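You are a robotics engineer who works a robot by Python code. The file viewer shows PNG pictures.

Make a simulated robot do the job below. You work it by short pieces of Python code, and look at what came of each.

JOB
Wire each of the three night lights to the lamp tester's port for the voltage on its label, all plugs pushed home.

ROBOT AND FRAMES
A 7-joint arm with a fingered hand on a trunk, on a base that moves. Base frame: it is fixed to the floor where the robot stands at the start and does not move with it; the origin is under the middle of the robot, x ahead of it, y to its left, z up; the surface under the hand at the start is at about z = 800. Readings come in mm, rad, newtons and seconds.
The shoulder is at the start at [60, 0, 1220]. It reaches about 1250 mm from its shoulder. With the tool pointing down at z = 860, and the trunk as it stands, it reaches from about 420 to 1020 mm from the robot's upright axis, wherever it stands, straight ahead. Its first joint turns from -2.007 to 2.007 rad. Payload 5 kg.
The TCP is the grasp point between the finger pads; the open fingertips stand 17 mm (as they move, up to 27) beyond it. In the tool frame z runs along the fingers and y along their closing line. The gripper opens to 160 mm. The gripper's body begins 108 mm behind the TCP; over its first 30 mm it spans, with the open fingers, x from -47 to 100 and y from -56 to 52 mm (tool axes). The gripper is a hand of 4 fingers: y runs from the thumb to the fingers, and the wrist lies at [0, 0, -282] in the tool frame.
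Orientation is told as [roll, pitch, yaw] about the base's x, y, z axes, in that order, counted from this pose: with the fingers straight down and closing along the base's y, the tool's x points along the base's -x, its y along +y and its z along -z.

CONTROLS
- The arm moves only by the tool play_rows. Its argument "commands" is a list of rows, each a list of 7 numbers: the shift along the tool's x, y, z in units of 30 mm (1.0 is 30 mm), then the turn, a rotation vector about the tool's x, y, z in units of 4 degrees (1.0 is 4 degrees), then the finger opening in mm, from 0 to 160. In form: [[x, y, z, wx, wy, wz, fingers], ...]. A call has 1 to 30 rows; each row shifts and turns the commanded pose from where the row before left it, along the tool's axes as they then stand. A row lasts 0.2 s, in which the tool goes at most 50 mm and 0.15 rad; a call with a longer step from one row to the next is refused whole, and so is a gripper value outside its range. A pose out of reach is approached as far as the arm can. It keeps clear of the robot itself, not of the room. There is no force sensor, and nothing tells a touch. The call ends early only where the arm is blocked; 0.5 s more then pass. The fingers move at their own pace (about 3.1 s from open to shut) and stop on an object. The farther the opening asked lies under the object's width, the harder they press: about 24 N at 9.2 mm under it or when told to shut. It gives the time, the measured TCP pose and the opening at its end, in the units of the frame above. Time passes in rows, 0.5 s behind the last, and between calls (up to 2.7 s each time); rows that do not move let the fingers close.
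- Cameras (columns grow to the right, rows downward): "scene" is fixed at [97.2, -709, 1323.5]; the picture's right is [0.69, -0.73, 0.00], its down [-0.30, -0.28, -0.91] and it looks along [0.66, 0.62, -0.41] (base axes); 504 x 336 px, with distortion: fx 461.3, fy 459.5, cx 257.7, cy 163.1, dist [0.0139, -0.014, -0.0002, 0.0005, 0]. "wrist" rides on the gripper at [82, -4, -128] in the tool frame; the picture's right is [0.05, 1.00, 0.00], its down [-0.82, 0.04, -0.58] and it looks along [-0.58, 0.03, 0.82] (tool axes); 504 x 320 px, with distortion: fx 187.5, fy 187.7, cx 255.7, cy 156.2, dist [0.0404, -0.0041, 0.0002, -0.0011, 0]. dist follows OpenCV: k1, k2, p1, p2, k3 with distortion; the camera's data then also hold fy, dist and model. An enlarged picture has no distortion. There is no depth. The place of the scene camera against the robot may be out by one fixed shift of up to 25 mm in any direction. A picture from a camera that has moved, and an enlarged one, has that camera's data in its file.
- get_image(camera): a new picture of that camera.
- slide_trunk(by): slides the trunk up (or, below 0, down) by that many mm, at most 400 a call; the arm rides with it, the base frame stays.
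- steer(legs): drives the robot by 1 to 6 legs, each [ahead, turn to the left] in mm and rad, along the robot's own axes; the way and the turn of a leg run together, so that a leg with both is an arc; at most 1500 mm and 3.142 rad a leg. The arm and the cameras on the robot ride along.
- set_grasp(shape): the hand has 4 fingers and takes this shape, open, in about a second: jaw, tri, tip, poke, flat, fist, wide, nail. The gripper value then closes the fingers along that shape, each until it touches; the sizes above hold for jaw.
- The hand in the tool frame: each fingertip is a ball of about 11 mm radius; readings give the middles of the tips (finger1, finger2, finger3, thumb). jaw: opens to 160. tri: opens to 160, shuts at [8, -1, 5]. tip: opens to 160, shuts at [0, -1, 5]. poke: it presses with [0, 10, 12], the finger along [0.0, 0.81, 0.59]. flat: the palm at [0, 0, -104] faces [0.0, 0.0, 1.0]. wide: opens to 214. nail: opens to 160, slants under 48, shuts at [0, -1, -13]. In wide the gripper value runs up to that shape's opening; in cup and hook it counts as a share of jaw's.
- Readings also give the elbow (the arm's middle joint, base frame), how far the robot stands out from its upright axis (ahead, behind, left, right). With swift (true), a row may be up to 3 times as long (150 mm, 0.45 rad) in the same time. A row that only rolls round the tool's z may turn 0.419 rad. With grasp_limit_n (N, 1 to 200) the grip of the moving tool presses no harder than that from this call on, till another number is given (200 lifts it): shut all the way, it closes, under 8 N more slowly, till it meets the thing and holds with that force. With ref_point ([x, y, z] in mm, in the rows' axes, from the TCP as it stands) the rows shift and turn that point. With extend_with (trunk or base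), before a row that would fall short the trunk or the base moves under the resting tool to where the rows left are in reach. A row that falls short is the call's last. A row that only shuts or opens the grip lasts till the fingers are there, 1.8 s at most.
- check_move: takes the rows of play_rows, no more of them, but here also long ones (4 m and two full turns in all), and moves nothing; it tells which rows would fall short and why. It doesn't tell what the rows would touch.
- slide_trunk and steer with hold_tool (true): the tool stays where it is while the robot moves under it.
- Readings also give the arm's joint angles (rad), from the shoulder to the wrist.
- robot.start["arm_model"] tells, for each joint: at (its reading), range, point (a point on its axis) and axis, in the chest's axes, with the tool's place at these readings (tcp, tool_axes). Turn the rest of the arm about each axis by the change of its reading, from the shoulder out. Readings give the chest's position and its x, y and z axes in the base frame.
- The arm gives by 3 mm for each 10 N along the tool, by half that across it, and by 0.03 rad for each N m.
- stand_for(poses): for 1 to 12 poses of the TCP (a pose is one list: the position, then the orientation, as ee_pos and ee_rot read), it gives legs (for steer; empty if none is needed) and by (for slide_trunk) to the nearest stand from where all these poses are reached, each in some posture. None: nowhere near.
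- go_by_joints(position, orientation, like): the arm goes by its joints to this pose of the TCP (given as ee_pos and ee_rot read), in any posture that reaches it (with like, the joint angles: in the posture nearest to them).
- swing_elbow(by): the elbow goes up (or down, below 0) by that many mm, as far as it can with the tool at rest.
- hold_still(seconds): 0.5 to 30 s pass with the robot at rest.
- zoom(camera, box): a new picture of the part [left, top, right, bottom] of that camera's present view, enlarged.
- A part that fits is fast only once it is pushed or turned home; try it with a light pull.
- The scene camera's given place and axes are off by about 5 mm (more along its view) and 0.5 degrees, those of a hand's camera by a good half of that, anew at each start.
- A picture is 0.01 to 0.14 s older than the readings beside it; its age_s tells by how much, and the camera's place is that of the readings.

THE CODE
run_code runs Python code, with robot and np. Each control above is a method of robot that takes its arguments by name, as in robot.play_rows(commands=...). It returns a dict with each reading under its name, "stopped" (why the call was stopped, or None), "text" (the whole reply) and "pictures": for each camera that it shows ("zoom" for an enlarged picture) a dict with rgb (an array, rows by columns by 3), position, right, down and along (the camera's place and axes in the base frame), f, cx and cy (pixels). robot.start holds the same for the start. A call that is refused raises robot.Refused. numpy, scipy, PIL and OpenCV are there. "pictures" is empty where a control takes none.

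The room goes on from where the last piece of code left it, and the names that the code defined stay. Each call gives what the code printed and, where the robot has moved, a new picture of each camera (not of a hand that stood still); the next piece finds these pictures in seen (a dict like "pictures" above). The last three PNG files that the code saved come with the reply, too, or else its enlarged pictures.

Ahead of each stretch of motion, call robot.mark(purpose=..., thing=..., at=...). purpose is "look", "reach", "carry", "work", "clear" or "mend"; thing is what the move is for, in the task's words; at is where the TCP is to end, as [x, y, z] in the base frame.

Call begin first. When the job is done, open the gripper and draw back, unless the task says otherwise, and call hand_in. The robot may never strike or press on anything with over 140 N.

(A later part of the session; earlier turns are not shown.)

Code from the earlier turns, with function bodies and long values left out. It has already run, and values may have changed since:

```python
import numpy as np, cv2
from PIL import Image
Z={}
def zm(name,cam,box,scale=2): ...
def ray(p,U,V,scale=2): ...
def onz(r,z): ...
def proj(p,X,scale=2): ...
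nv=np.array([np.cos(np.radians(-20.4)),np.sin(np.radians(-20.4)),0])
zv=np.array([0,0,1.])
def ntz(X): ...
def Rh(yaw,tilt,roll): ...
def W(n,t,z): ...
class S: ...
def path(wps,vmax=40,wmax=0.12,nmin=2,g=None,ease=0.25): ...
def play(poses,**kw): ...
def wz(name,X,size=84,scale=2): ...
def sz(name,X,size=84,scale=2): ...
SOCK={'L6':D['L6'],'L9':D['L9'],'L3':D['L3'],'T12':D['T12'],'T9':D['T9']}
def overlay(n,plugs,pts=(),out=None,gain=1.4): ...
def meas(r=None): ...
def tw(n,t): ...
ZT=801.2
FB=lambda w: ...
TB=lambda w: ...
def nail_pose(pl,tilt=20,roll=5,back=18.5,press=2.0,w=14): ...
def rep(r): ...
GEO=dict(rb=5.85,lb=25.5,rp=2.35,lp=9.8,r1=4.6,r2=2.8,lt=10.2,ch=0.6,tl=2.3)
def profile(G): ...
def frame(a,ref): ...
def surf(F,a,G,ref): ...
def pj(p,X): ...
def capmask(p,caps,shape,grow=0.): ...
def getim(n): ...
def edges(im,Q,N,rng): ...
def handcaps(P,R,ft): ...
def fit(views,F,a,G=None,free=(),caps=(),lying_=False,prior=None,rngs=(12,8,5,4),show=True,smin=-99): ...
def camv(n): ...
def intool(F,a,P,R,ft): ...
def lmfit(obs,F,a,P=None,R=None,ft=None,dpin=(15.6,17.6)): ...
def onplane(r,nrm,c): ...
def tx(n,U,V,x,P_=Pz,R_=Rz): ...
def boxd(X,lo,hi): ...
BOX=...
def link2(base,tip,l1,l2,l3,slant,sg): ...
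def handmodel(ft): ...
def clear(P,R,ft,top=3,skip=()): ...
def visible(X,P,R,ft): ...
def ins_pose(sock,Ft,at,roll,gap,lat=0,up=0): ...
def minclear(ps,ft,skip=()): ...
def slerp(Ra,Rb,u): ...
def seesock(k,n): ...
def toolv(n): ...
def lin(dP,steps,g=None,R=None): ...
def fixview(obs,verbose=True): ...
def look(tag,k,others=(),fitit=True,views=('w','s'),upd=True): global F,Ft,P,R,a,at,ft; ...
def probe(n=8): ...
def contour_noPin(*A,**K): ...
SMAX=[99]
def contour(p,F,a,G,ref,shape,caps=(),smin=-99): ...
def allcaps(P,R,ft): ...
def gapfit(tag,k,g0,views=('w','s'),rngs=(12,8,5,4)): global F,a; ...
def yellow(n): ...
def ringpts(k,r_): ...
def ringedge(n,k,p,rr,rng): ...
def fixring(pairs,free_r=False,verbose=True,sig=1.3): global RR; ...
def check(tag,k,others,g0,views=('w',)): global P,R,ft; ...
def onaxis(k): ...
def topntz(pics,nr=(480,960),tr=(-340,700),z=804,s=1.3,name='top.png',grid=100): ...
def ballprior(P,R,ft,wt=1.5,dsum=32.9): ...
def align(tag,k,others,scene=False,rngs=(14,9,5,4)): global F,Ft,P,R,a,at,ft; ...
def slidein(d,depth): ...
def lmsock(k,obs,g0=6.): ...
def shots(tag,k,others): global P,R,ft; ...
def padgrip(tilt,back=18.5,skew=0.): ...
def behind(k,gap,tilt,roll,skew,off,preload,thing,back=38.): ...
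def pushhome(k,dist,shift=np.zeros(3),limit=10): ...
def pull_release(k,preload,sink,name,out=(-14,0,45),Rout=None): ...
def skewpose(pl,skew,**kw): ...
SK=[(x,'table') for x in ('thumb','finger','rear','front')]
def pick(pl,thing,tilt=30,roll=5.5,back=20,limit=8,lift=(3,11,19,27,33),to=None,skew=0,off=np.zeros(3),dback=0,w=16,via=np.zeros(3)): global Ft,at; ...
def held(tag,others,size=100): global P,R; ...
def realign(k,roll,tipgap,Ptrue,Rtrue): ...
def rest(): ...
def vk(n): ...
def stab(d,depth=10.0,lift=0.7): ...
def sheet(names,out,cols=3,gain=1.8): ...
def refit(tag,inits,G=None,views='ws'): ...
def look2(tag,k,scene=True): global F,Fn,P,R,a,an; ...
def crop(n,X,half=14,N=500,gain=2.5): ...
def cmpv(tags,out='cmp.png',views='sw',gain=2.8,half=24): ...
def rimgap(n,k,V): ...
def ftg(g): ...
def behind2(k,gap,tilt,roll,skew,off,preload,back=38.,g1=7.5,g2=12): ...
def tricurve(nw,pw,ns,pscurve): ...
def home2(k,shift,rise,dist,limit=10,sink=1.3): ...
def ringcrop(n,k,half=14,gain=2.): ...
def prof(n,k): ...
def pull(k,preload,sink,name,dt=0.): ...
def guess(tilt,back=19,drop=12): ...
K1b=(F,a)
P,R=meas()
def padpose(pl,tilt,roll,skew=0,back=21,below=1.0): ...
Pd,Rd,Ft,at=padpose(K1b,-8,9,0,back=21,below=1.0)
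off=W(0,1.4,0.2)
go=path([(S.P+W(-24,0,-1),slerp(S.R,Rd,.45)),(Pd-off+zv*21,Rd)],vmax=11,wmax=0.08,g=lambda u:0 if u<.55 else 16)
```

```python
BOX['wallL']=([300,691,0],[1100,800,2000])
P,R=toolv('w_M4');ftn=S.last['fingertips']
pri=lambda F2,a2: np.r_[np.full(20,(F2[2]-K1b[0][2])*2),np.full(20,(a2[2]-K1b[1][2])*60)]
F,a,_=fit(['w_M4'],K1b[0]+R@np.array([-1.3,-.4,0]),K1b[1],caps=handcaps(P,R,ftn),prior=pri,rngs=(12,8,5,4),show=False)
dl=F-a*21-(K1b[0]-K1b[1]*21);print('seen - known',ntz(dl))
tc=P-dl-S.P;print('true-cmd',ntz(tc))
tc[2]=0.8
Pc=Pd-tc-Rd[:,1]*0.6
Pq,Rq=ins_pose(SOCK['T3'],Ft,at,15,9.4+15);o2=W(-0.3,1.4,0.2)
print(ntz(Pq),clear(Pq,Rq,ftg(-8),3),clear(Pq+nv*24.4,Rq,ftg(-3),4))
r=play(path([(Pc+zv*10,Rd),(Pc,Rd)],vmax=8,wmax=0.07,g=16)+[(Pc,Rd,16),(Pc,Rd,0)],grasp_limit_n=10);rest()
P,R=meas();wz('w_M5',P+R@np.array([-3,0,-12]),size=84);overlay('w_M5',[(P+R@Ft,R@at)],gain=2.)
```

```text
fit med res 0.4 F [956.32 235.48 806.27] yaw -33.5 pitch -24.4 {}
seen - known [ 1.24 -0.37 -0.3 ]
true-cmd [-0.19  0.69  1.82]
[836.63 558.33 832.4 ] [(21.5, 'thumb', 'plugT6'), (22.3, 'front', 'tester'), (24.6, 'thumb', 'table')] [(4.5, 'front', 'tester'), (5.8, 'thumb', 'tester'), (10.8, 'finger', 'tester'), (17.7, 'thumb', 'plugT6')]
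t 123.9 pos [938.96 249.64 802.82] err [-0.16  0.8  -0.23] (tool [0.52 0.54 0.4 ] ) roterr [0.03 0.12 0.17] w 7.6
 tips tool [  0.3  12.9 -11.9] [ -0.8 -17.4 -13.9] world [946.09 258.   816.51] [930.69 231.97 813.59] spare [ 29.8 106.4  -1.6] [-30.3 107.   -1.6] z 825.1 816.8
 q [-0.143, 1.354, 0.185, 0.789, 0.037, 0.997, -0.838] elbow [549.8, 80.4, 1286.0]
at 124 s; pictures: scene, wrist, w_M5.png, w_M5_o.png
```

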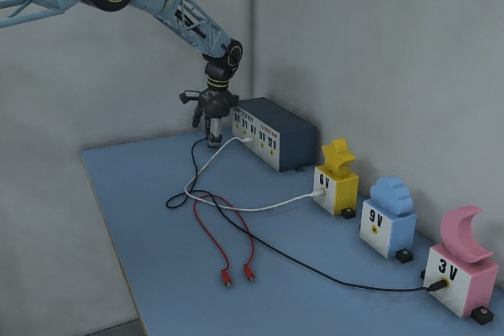

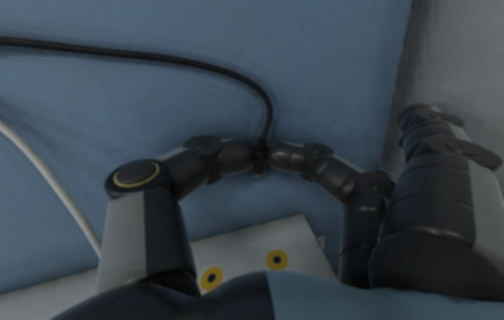

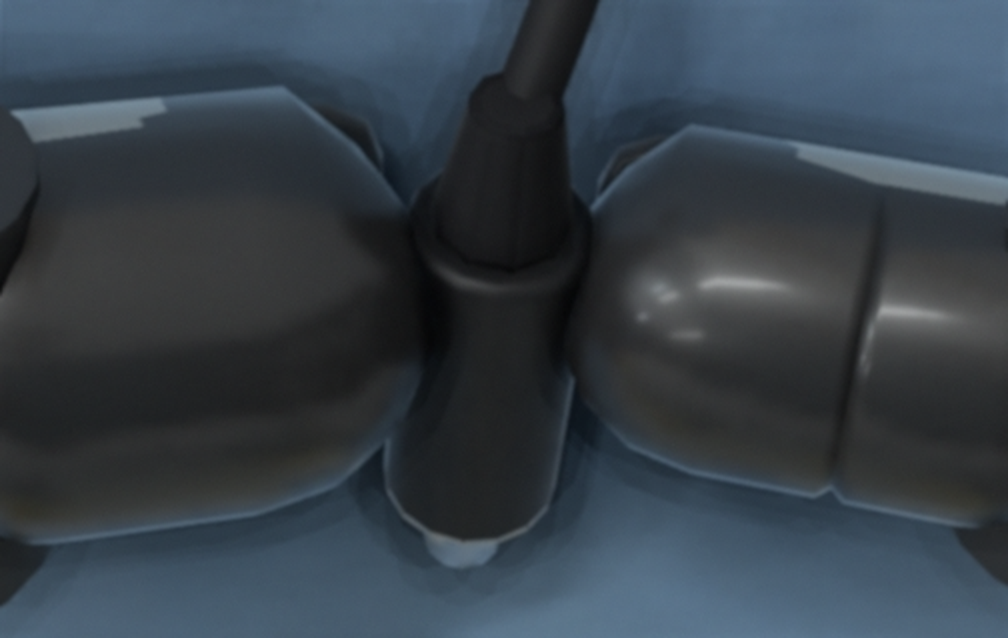

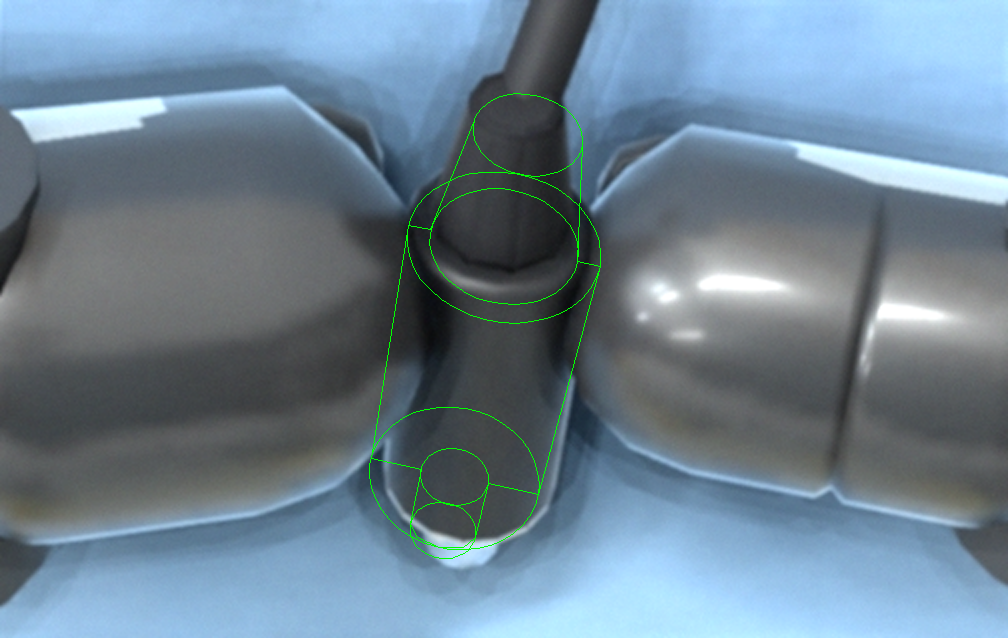

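```python
ftn=S.last['fingertips'];SMAX[0]=99
sz('s_M5',K1b[0]-K1b[1]*16,size=44)
F,a=lmfit([('w_M5','boot',516,104),('w_M5','back',503,228),('w_M5','tip',462,535)],P+R@Ft,R@at)
F,a,_=fit(['w_M5'],F,a,caps=handcaps(P,R,ftn),rngs=(12,8,5,4));intool(F,a,P,R,ftn);print(ntz(F),ntz(a))
overlay('s_M5',[(F,a)],gain=2.)
Image.fromarray(crop('w_M5',P+R@np.array([0,-1,-12]),half=16,N=800,gain=4.)).save('cmp.png')
```

```text
lm res [ 0.4  0.1 -0.6 -0.1  0.2  0. ]
fit med res 0.94 F [955.12 237.05 805.71] yaw -30.5 pitch -21.6 {}
in tool: F [-19.77  -1.21  -5.97] a [-0.97 -0.01  0.24] tilt 13.6 pinch behind front 20.6 axis at pinch [  0.24  -0.92 -10.82] d to balls [np.float64(13.9), np.float64(16.8)]
[812.59 555.11 805.71] [ 0.92 -0.16 -0.37]
at 124 s; pictures: w_M5_f.png, s_M5_o.png, cmp.png
```

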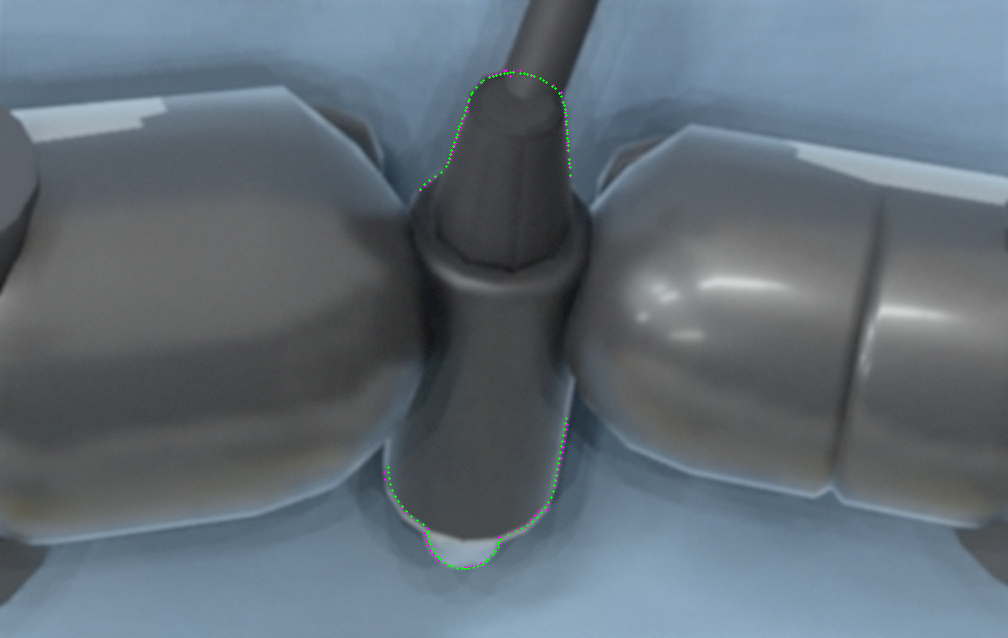

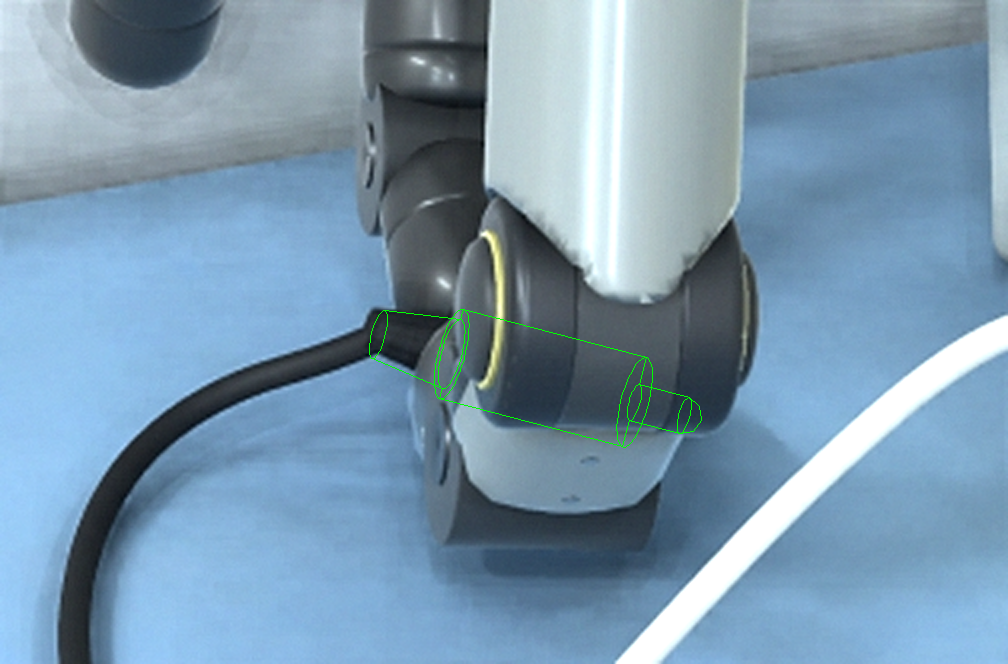

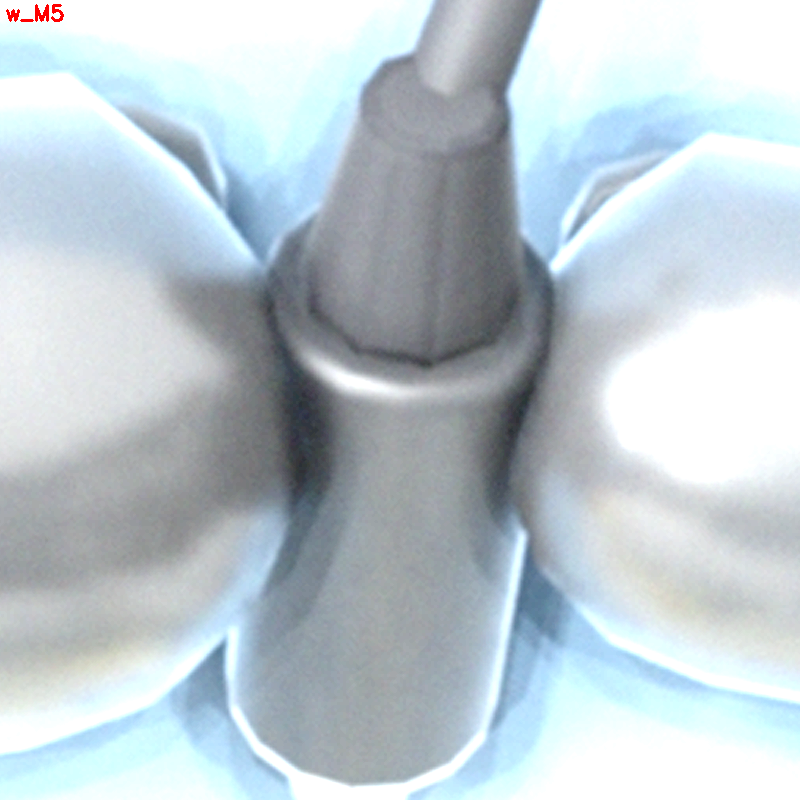

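```python
Ft,at=R.T@(F-P),R.T@a
for roll in (8,12,15,20):
    Pq,Rq=ins_pose(SOCK['T3'],Ft,at,roll,0);print(roll,clear(Pq,Rq,ftg(-6),3),clear(Pq-nv*3,Rq,ftg(14),2))
Pq,Rq=ins_pose(SOCK['T3'],Ft,at,12,9.4+13)
robot.mark(purpose='carry',thing='black plug to the tester 3 V port',at=[float(v) for v in Pq])
Pc=S.P.copy();Rc=S.R.copy()
ps=[(Pc+zv*h,Rc,0) for h in (1,5)];S.P=ps[-1][0]
ps+=path([(Pc+W(12,-1,19),slerp(Rc,Rq,.45)),(Pq-o2,Rq)],vmax=9,wmax=0.07,g=0,ease=0.15);S.P=Pc
print(min(clear(p+o2,R_,ftg(-6),1,SK)[0] for p,R_,g in ps),len(ps))
r=play(ps,grasp_limit_n=18);rest()
held('M6',['T3','T5','T9'])
```

```text
8 [(4.3, 'front', 'tester'), (6.9, 'thumb', 'tester'), (9.2, 'finger', 'tester')] [(1.6, 'rear', 'wallL'), (2.7, 'front', 'wallL')]
12 [(2.3, 'front', 'tester'), (6.9, 'thumb', 'tester'), (9.2, 'finger', 'tester')] [(2.9, 'rear', 'wallL'), (5.0, 'front', 'wallL')]
15 [(0.2, 'front', 'tester'), (6.9, 'thumb', 'tester'), (9.2, 'finger', 'tester')] [(4.2, 'rear', 'wallL'), (7.1, 'front', 'wallL')]
20 [(-2.6, 'front', 'tester'), (6.9, 'thumb', 'tester'), (9.2, 'finger', 'tester')] [(7.3, 'rear', 'wallL'), (9.8, 'thumb', 'tester')]
(16.8, 'front', 'tester') 10
t 126.4 pos [980.86 229.95 831.74] err [ 0.82  1.26 -0.95] (tool [-0.06  1.23  1.29] ) roterr [0.25 0.2  0.19] w 6.9
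 tips tool [  0.3  12.9 -11.9] [ -0.8 -17.4 -13.9] world [981.35 240.58 845.7 ] [971.91 212.01 841.47] spare [29.7 94.6  3.4] [-29.6  95.5   4. ] z 841.7 854.8
 q [-0.173, 1.203, 0.115, 1.065, -0.094, 0.565, -0.937] elbow [534.1, 89.5, 1358.2]
ring pts [('T3', 85), ('T5', 45), ('T9', 90)] r 8.93 shift [ 0.29  0.6  -0.34] true-cmd [ 0.42  1.76 -0.22]
at 126 s; pictures: scene, wrist, s_M6.png, w_M6_o.png, s_M6_o.png
```

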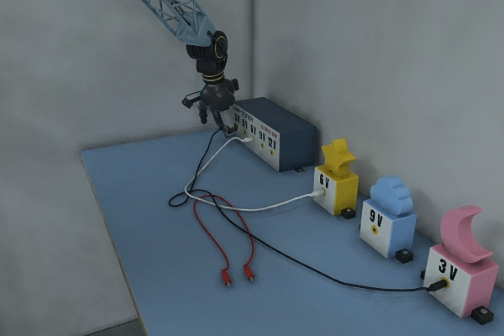

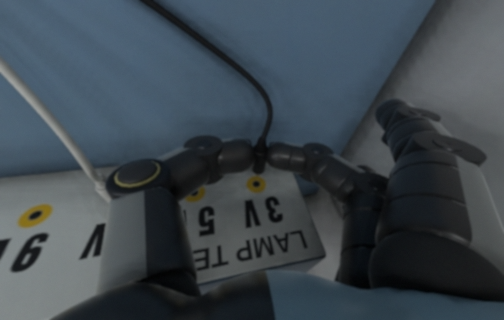

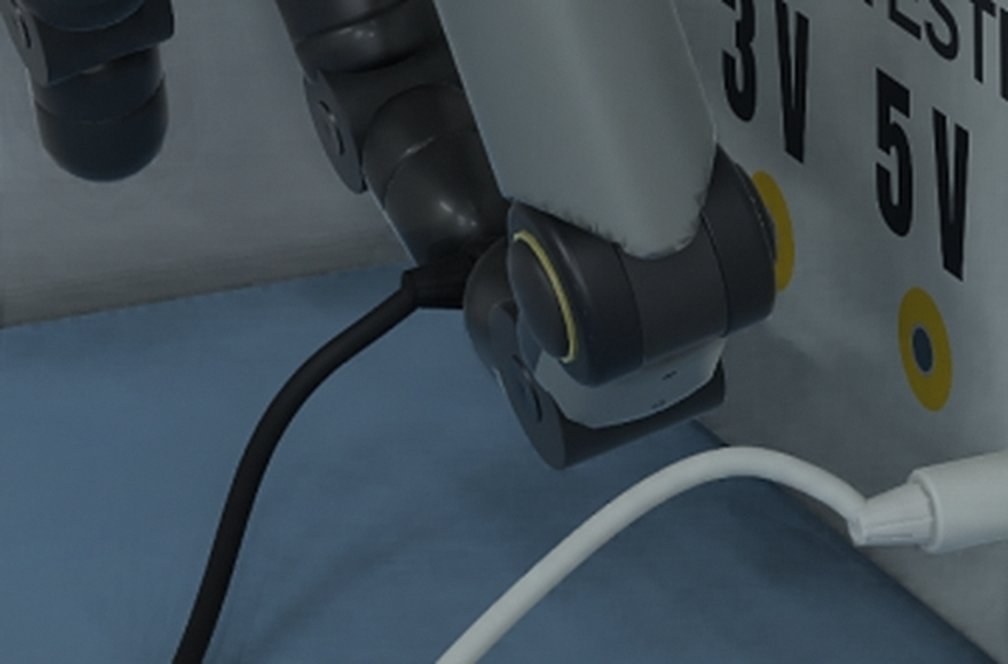

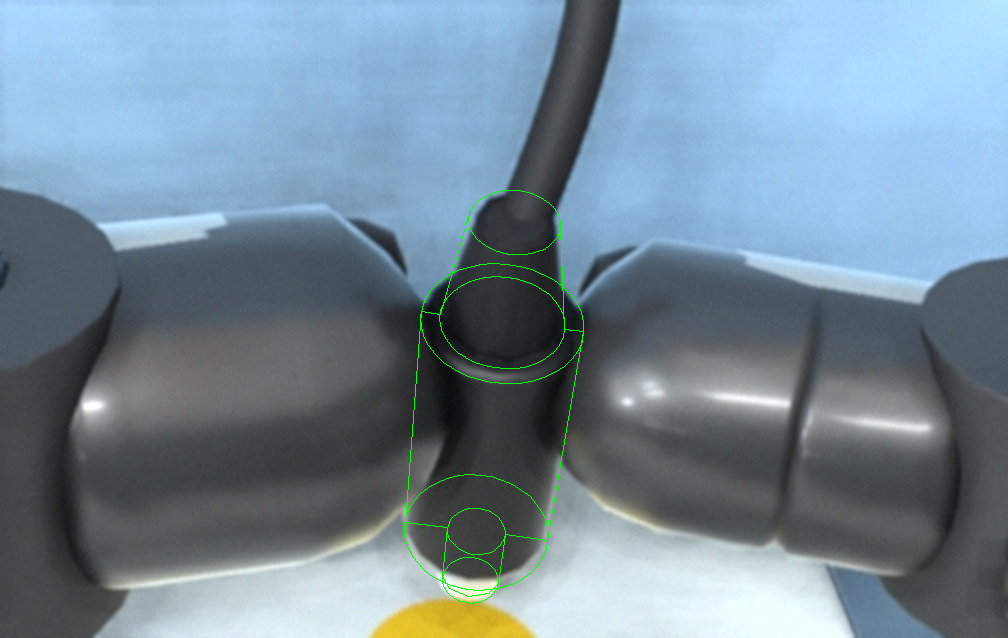

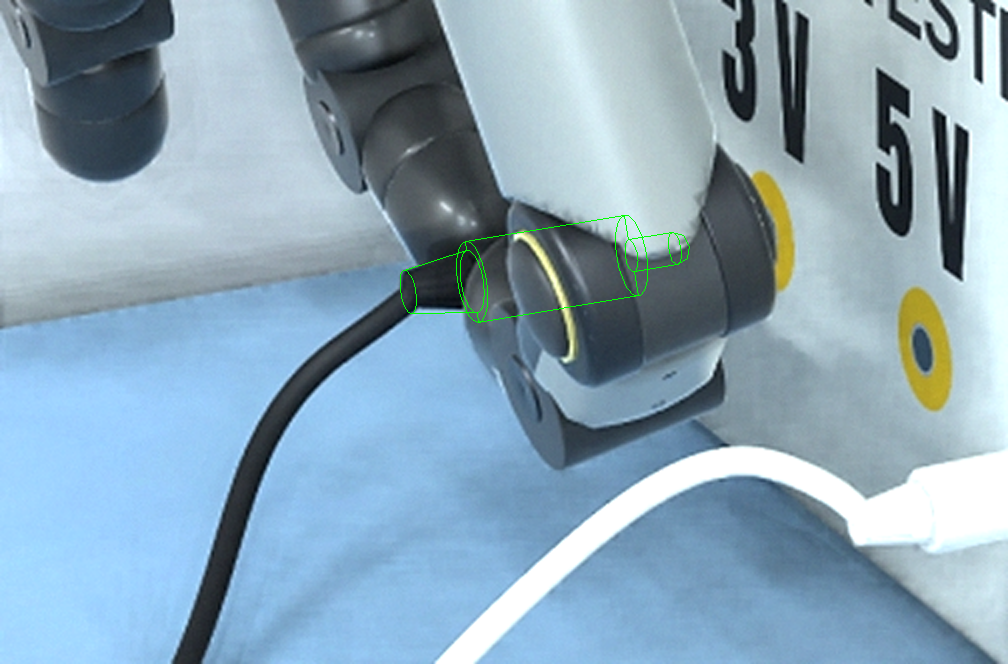

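```python
ftn=S.last['fingertips'];P,R=toolv('w_M6')
print('by the old grip',ntz(P+R@(Ft+at*9.4)-SOCK['T3']))
F,a,_=fit(['w_M6','s_M6'],P+R@Ft,R@at,caps=allcaps(P,R,ftn),rngs=(9,6,4))
Fn,an=intool(F,a,P,R,ftn);print('tip',ntz(F+a*9.4-SOCK['T3']),ntz(a))
F1,a1,_=fit(['w_M6'],P+R@Ft,R@at,caps=allcaps(P,R,ftn),rngs=(9,6,4),show=False);intool(F1,a1,P,R,ftn);print('tip',ntz(F1+a1*9.4-SOCK['T3']),ntz(a1))
```

```text
by the old grip [-12.22   0.43  -0.57]
fit med res 0.5 F [997.08 220.99 841.43] yaw -20.3 pitch -1.8 {}
in tool: F [-19.89  -1.38  -4.95] a [-0.96 -0.02  0.26] tilt 15.1 pinch behind front 21.0 axis at pinch [  0.39  -0.94 -10.42] d to balls [np.float64(13.9), np.float64(16.9)]
tip [-11.87   0.46  -1.79] [ 1.    0.   -0.03]
fit med res 0.45 F [999.68 220.69 839.68] yaw -20.7 pitch -0.1 {}
in tool: F [-21.93  -1.18  -2.57] a [-0.97 -0.02  0.23] tilt 13.3 pinch behind front 23.4 axis at pinch [ 0.88 -0.66 -7.97] d to balls [np.float64(14.1), np.float64(17.8)]
tip [-9.33  1.01 -3.26] [ 1.   -0.01 -0.  ]
at 126 s; pictures: w_M6_f.png, s_M6_f.png
```

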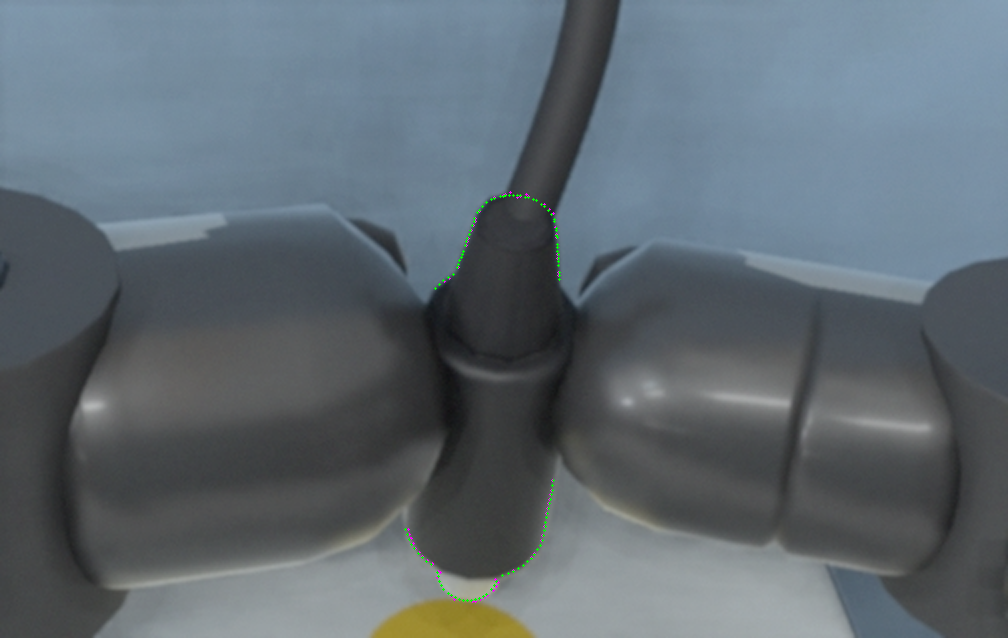

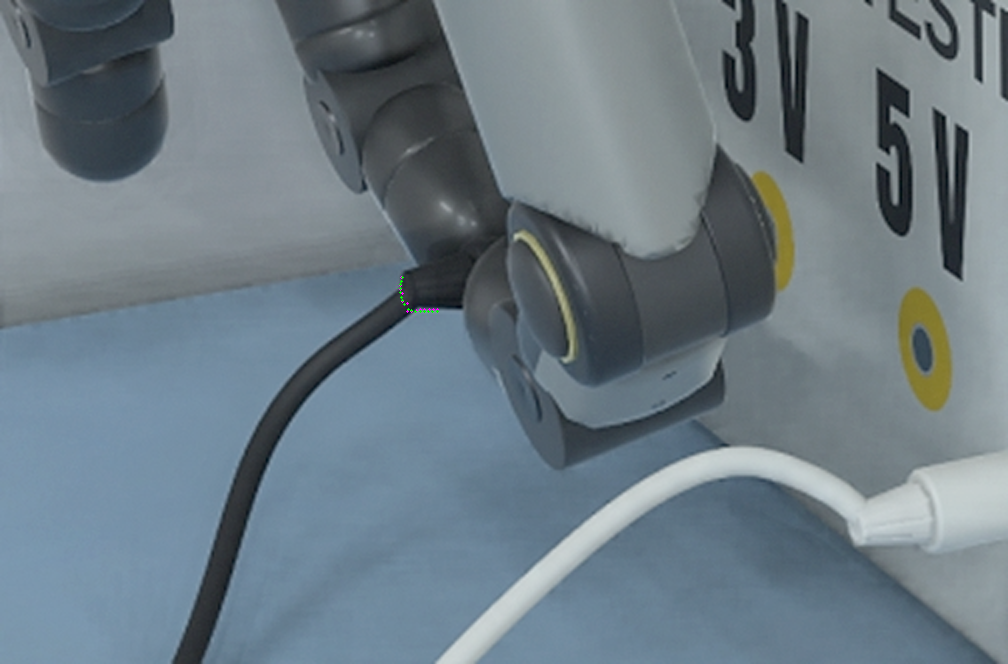

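```python
def cropov(n,plugs,X,half=10,N=700,gain=4.):
    im=crop(n,X,half=half,N=N,gain=gain);p=camv(n);c=proj(p,X);d=np.linalg.norm(X-p['position']);s=2*p['f']/d*half
    for (F_,a_),col in plugs:
        idx,Nn=contour(p,F_,a_,GEO,np.array([0.02,0.01,1.]),(5000,5000),(),-99);Q=pj(p,surf(F_,a_,GEO,np.array([0.02,0.01,1.])).reshape(-1,3)[idx])
        for q in (Q-c)*N/2/s+N/2: cv2.circle(im,(int(q[0]),int(q[1])),2,col,-1)
    return im
Fo,ao=P+R@Ft,R@at
Image.fromarray(np.hstack([cropov('s_M6',[],F-a*31),cropov('s_M6',[((F,a),(0,255,0)),((Fo,ao),(255,0,0))],F-a*31)])).save('cmp.png')
sz('s_M6T5',SOCK['T5'],size=44);print(proj(camv('s_M6'),SOCK['T5']),proj(camv('s_M6'),SOCK['T3']))
```

```text
[921.09 348.41] [765.51 230.59]
at 126 s; pictures: cmp.png, s_M6T5.png
```

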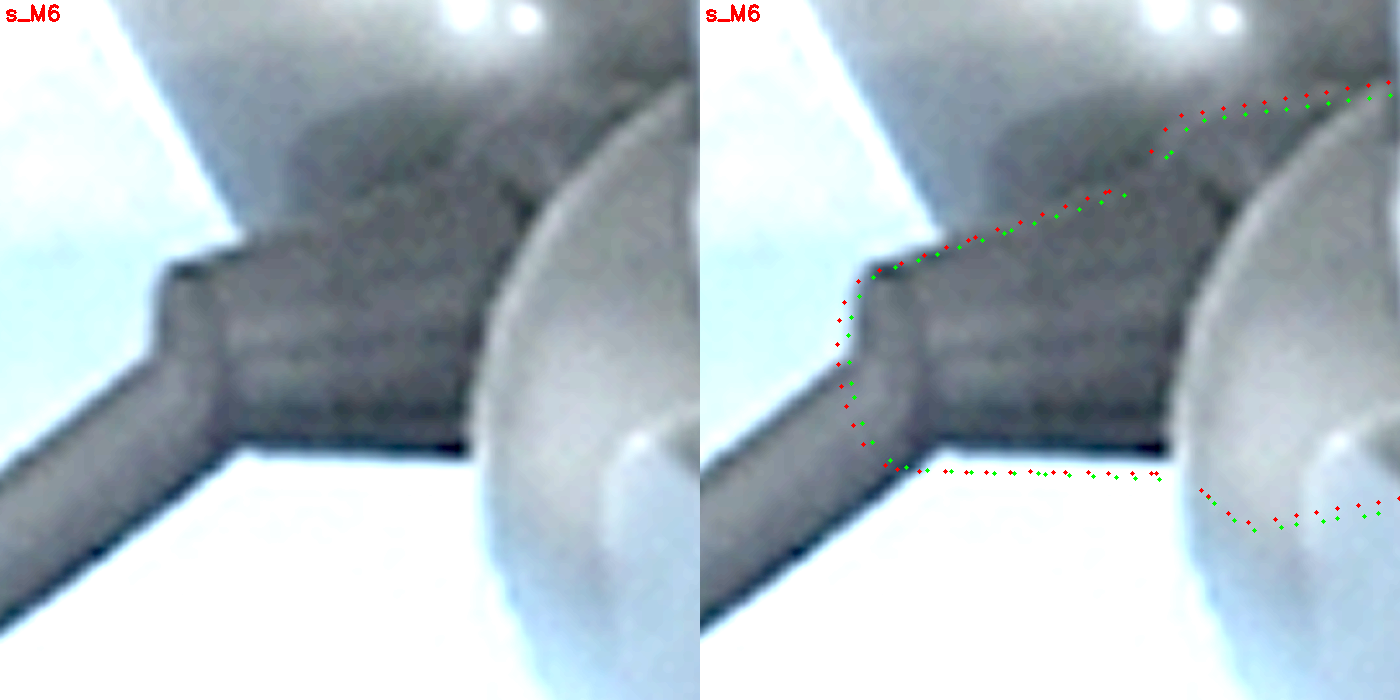

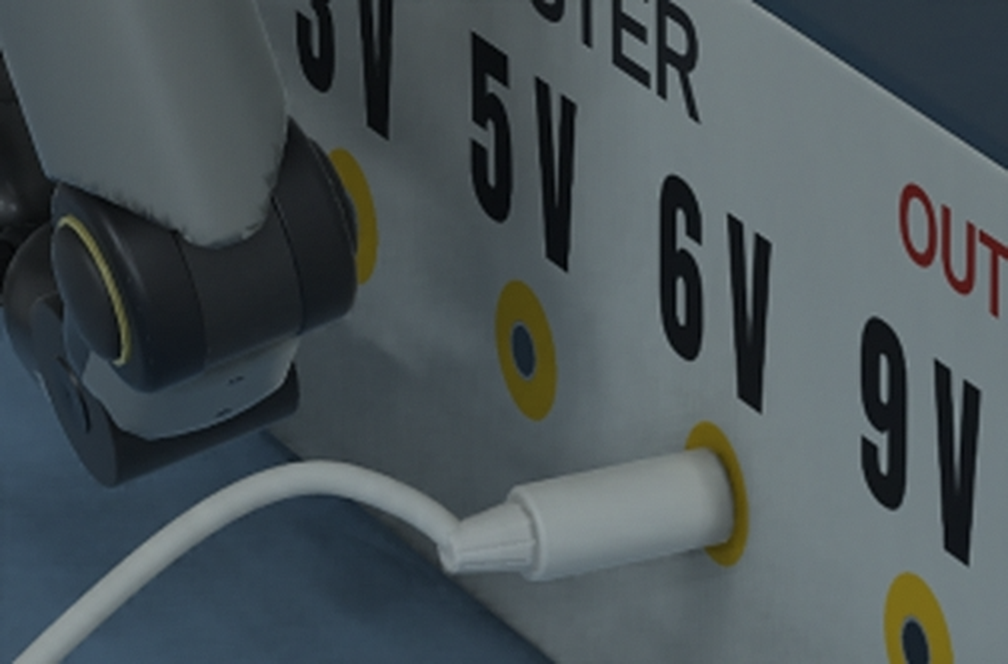

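```python
Ft,at=Fn,an
P_=S.P.copy();c=W(0,-0.45,1.4);L=11.8
robot.mark(purpose='work',thing='black plug into the tester 3 V port',at=[float(v) for v in P_+c+nv*(L+9.4)])
ps=[(P_+nv*n_+c*u,S.R,0) for n_,u in ((2.5,.6),(6,1),(9,1),(L-.5,1),(L+1.5,1),(L+3.5,1),(L+5.5,1),(L+7,1),(L+7,1))]
r=play(ps,grasp_limit_n=24);rest()
shots('M7','T3',['T9']);sz('s_M7',P,size=50)
overlay('w_M7',[(P+R@Ft,R@at)],gain=2.2);Image.open('w_M7z.png').save('z.png')
```

```text
t 128.7 pos [995.67 224.34 833.55] err [-1.83  2.62 -0.54] (tool [2.74 1.72 0.29] ) roterr [0.11 0.32 0.26] w 6.0
 tips tool [  0.2  12.5 -13.1] [  0.3 -16.1 -15.3] world [995.79 234.46 848.57] [985.79 207.86 844.69] spare [29.7 94.6  3.4] [-29.6  95.5   4. ] z 843.2 856.3
 q [-0.164, 1.23, 0.12, 0.998, -0.096, 0.606, -0.951] elbow [536.8, 86.0, 1347.2]
ring pts [('T3', 55), ('T9', 90)] r 8.93 shift [0.38 0.26 0.09] true-cmd [-2.44  2.14 -0.37]
at 129 s; pictures: scene, wrist, s_M7.png, w_M7_o.png, z.png
```

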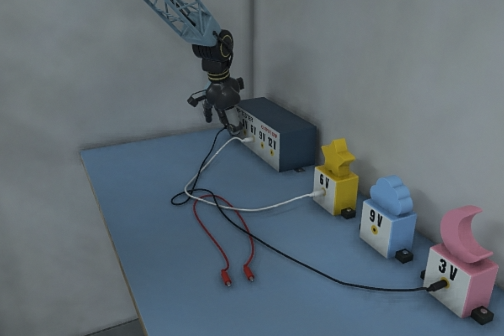

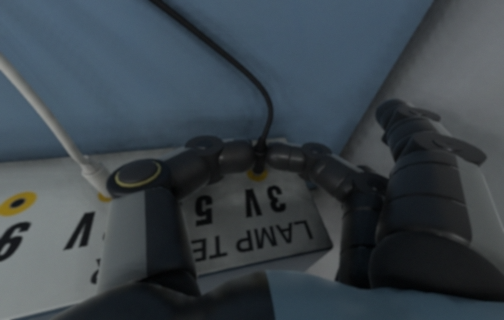

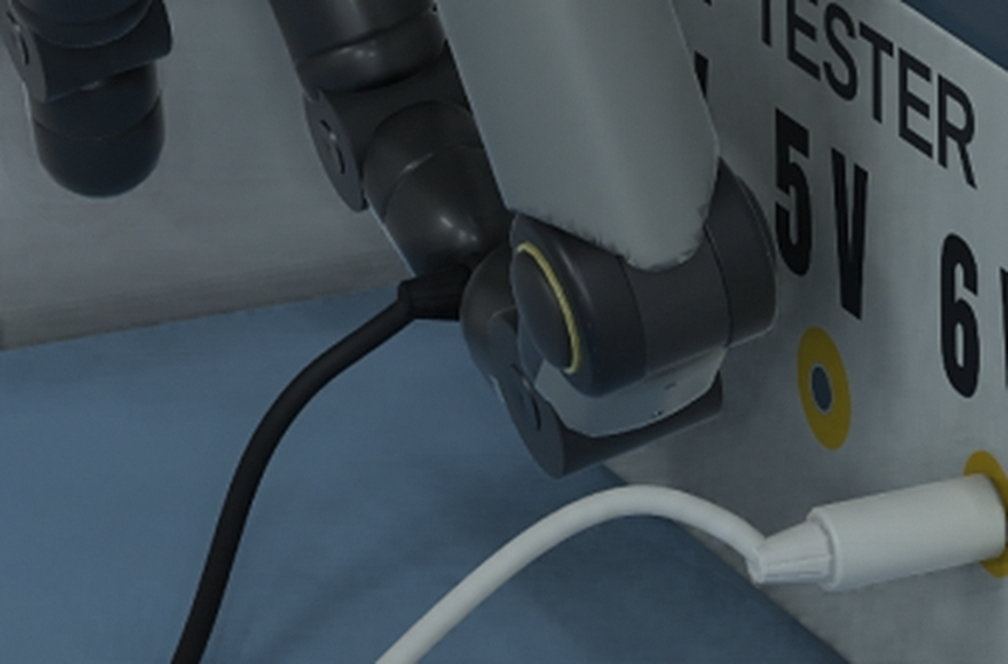

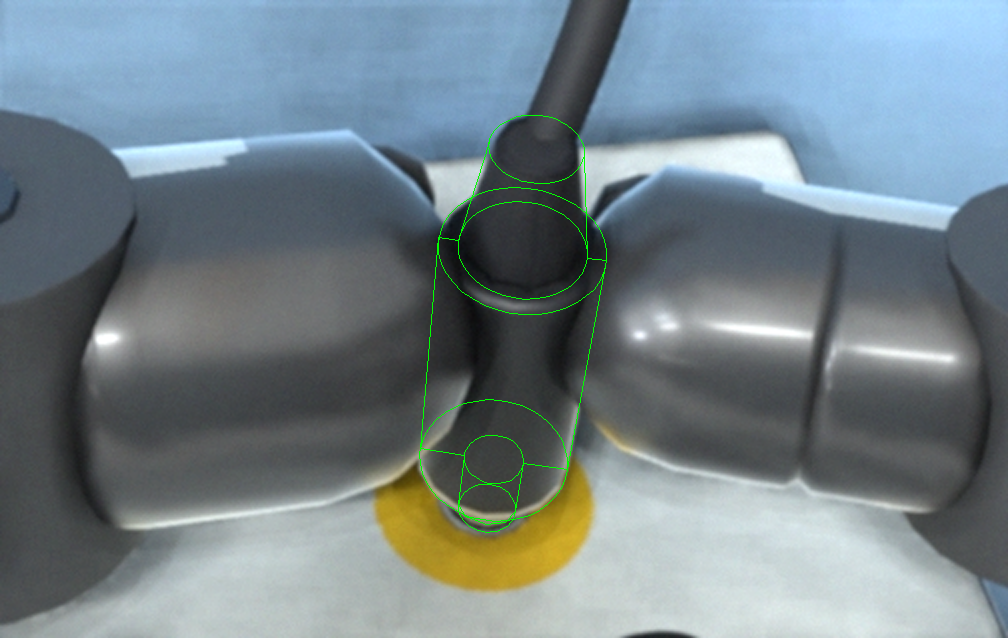

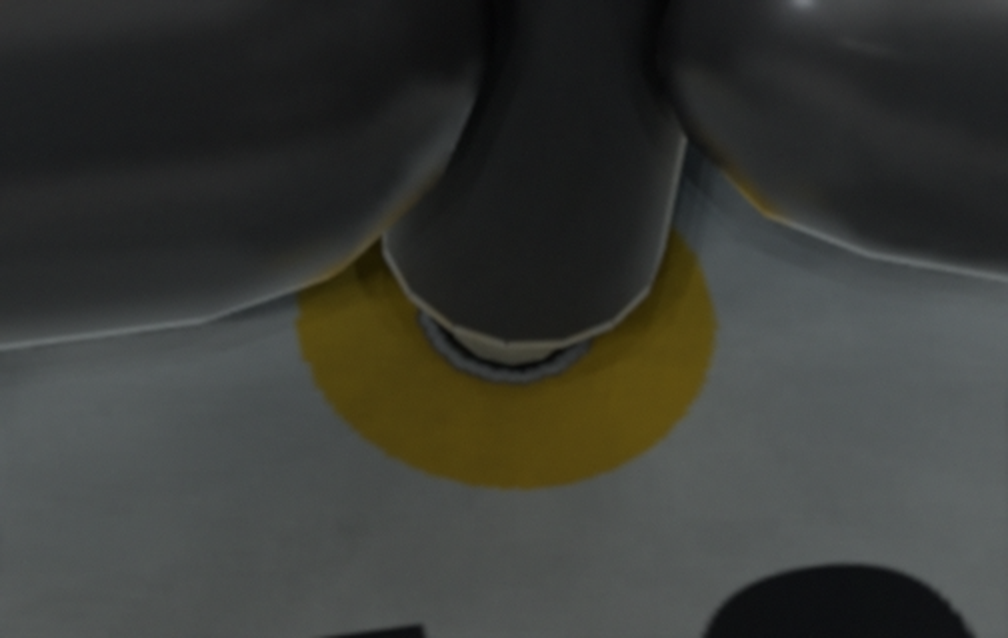

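```python
print(rimgap('w_M7z','T3',343))
F,a=lmsock('T3',[('w_M7','boot',536,146),('w_M7z','rim',510,343),('s_M7','boot',408,302)],g0=4.5)
print('pinch rel axis',ntz(F-a*21-SOCK['T3']))
dz=-ntz(F-a*21-SOCK['T3']);P_=S.P.copy();c=W(0,dz[1]*.8,dz[2]*.8+0.5)
print(ntz(c))
ps=[(P_+nv*n_+c*u,S.R,0) for n_,u in ((1.2,.5),(3.2,.8),(5.2,1),(6.8,1),(6.8,1))]
r=play(ps);rest()
shots('M8','T3',['T9']);sz('s_M8',P,size=50)
overlay('w_M8',[(P+R@Ft,R@at)],gain=2.2);Image.open('w_M8z.png').save('z.png')
```

```text
5.6
gap 5.86 yaw -0.0 pitch -2.5 off [ 0.02 -0.19] res [-0.1  0.   0.4 -1.1  0.4  0.1 -0.8 -0.  -0.1]
pinch rel axis [-26.84   0.03   0.98]
[ 0.   -0.03 -0.28]
t 129.9 pos [1001.59  222.94  832.88] err [-2.27  3.62 -0.94] (tool [3.6  2.4  0.65] ) roterr [0.17 0.24 0.21] w 5.4
 tips tool [  0.5  12.2 -12.3] [  0.3 -16.1 -15.3] world [1001.56  232.97  847.01] [991.68 206.45 843.99] spare [29.7 94.6  3.4] [-29.6  95.5   4. ] z 842.6 855.8
 q [-0.161, 1.244, 0.122, 0.972, -0.096, 0.618, -0.955] elbow [540.6, 83.3, 1341.1]
ring pts [('T3', 49), ('T9', 63)] r 8.93 shift [ 0.05  0.29 -0.01] true-cmd [-3.19  2.33 -0.75]
at 130 s; pictures: scene, wrist, s_M8.png, w_M8_o.png, z.png
```

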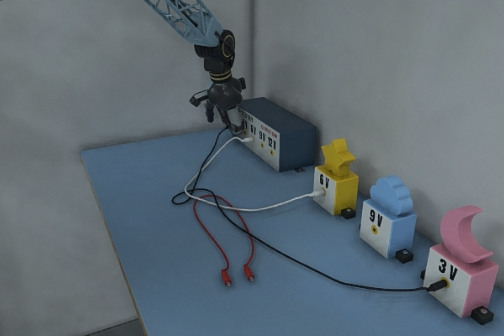

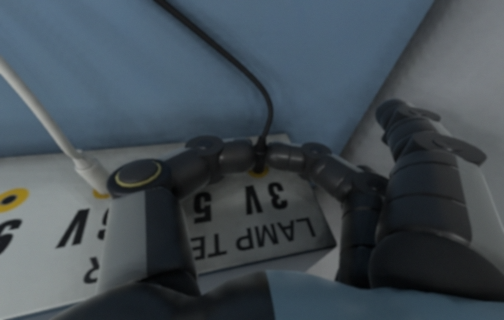

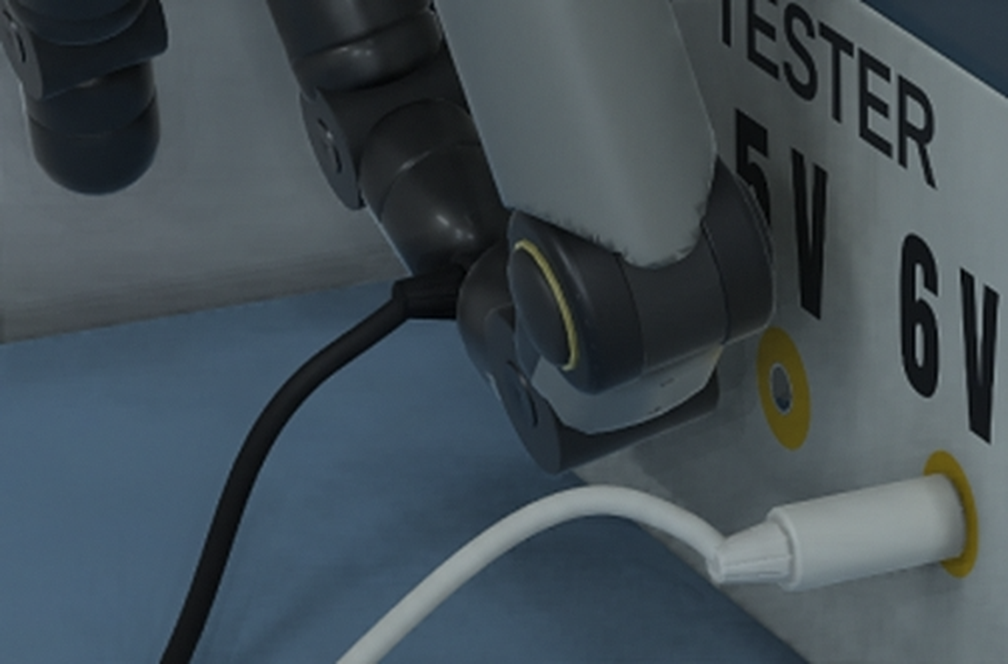

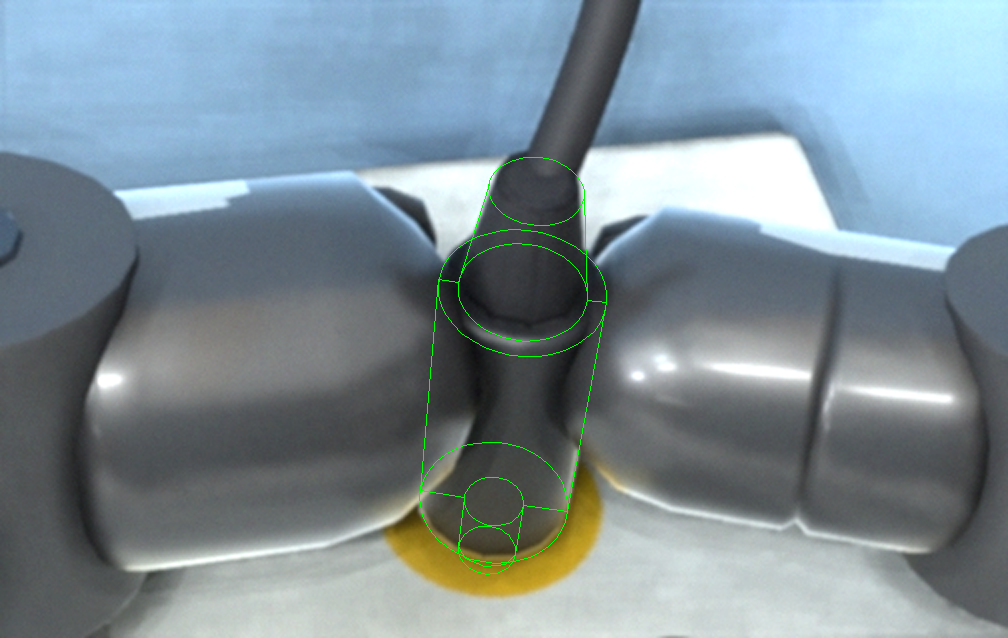

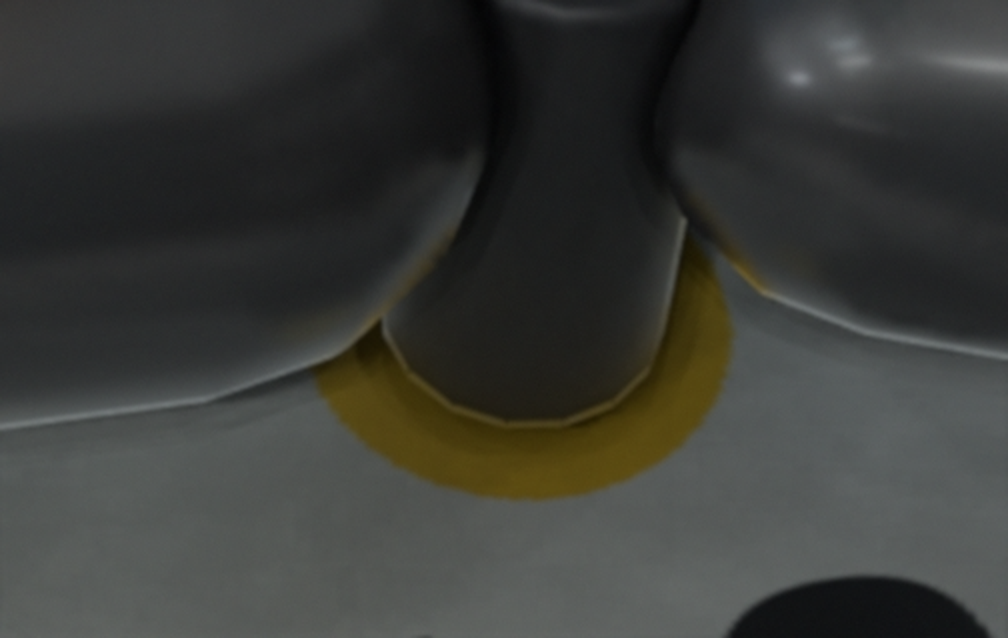

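```python
print('gap',rimgap('w_M8z','T3',425))
P_=S.P.copy()
r=play([(P_+W(.8,-.2,.2),S.R,0),(P_+W(1.6,-.4,.4),S.R,0),(P_+W(1.6,-.4,.4),S.R,0)]);rest()
shots('M9','T3',['T9'])
def rimfind(n,k):
    p=camv(n);im=cv2.resize(Z[n]['rgb'],None,fx=2,fy=2,interpolation=cv2.INTER_CUBIC).astype(float);d=p['position']-SOCK[k];up=d-nv*(d@nv);up/=np.linalg.norm(up)
    return im,p,up
Image.fromarray(np.hstack([ringcrop('w_M8z','T3',gain=3),ringcrop('w_M9z','T3',gain=3),ringcrop('w_K14z','L3',gain=3)])).save('cmp.png')
overlay('w_M9',[(P+R@Ft,R@at)],gain=2.2);Image.open('w_M9z.png').save('z.png')
```

```text
gap 0.3
t 130.5 pos [1002.69  222.15  833.2 ] err [-2.53  3.77 -1.02] (tool [3.91 2.44 0.66] ) roterr [0.14 0.19 0.19] w 5.4
 tips tool [  0.5  12.2 -12.3] [  0.3 -16.1 -15.3] world [1002.65  232.19  847.32] [992.76 205.68 844.31] spare [29.7 94.6  3.4] [-29.6  95.5   4. ] z 842.9 856.2
 q [-0.161, 1.244, 0.122, 0.969, -0.096, 0.621, -0.956] elbow [539.1, 84.3, 1340.0]
ring pts [('T3', 42)] r 8.93 shift [0.02 0.4  1.3 ] true-cmd [-2.44  2.85 -1.54]
at 131 s; pictures: scene, wrist, cmp.png, w_M9_o.png, z.png
```

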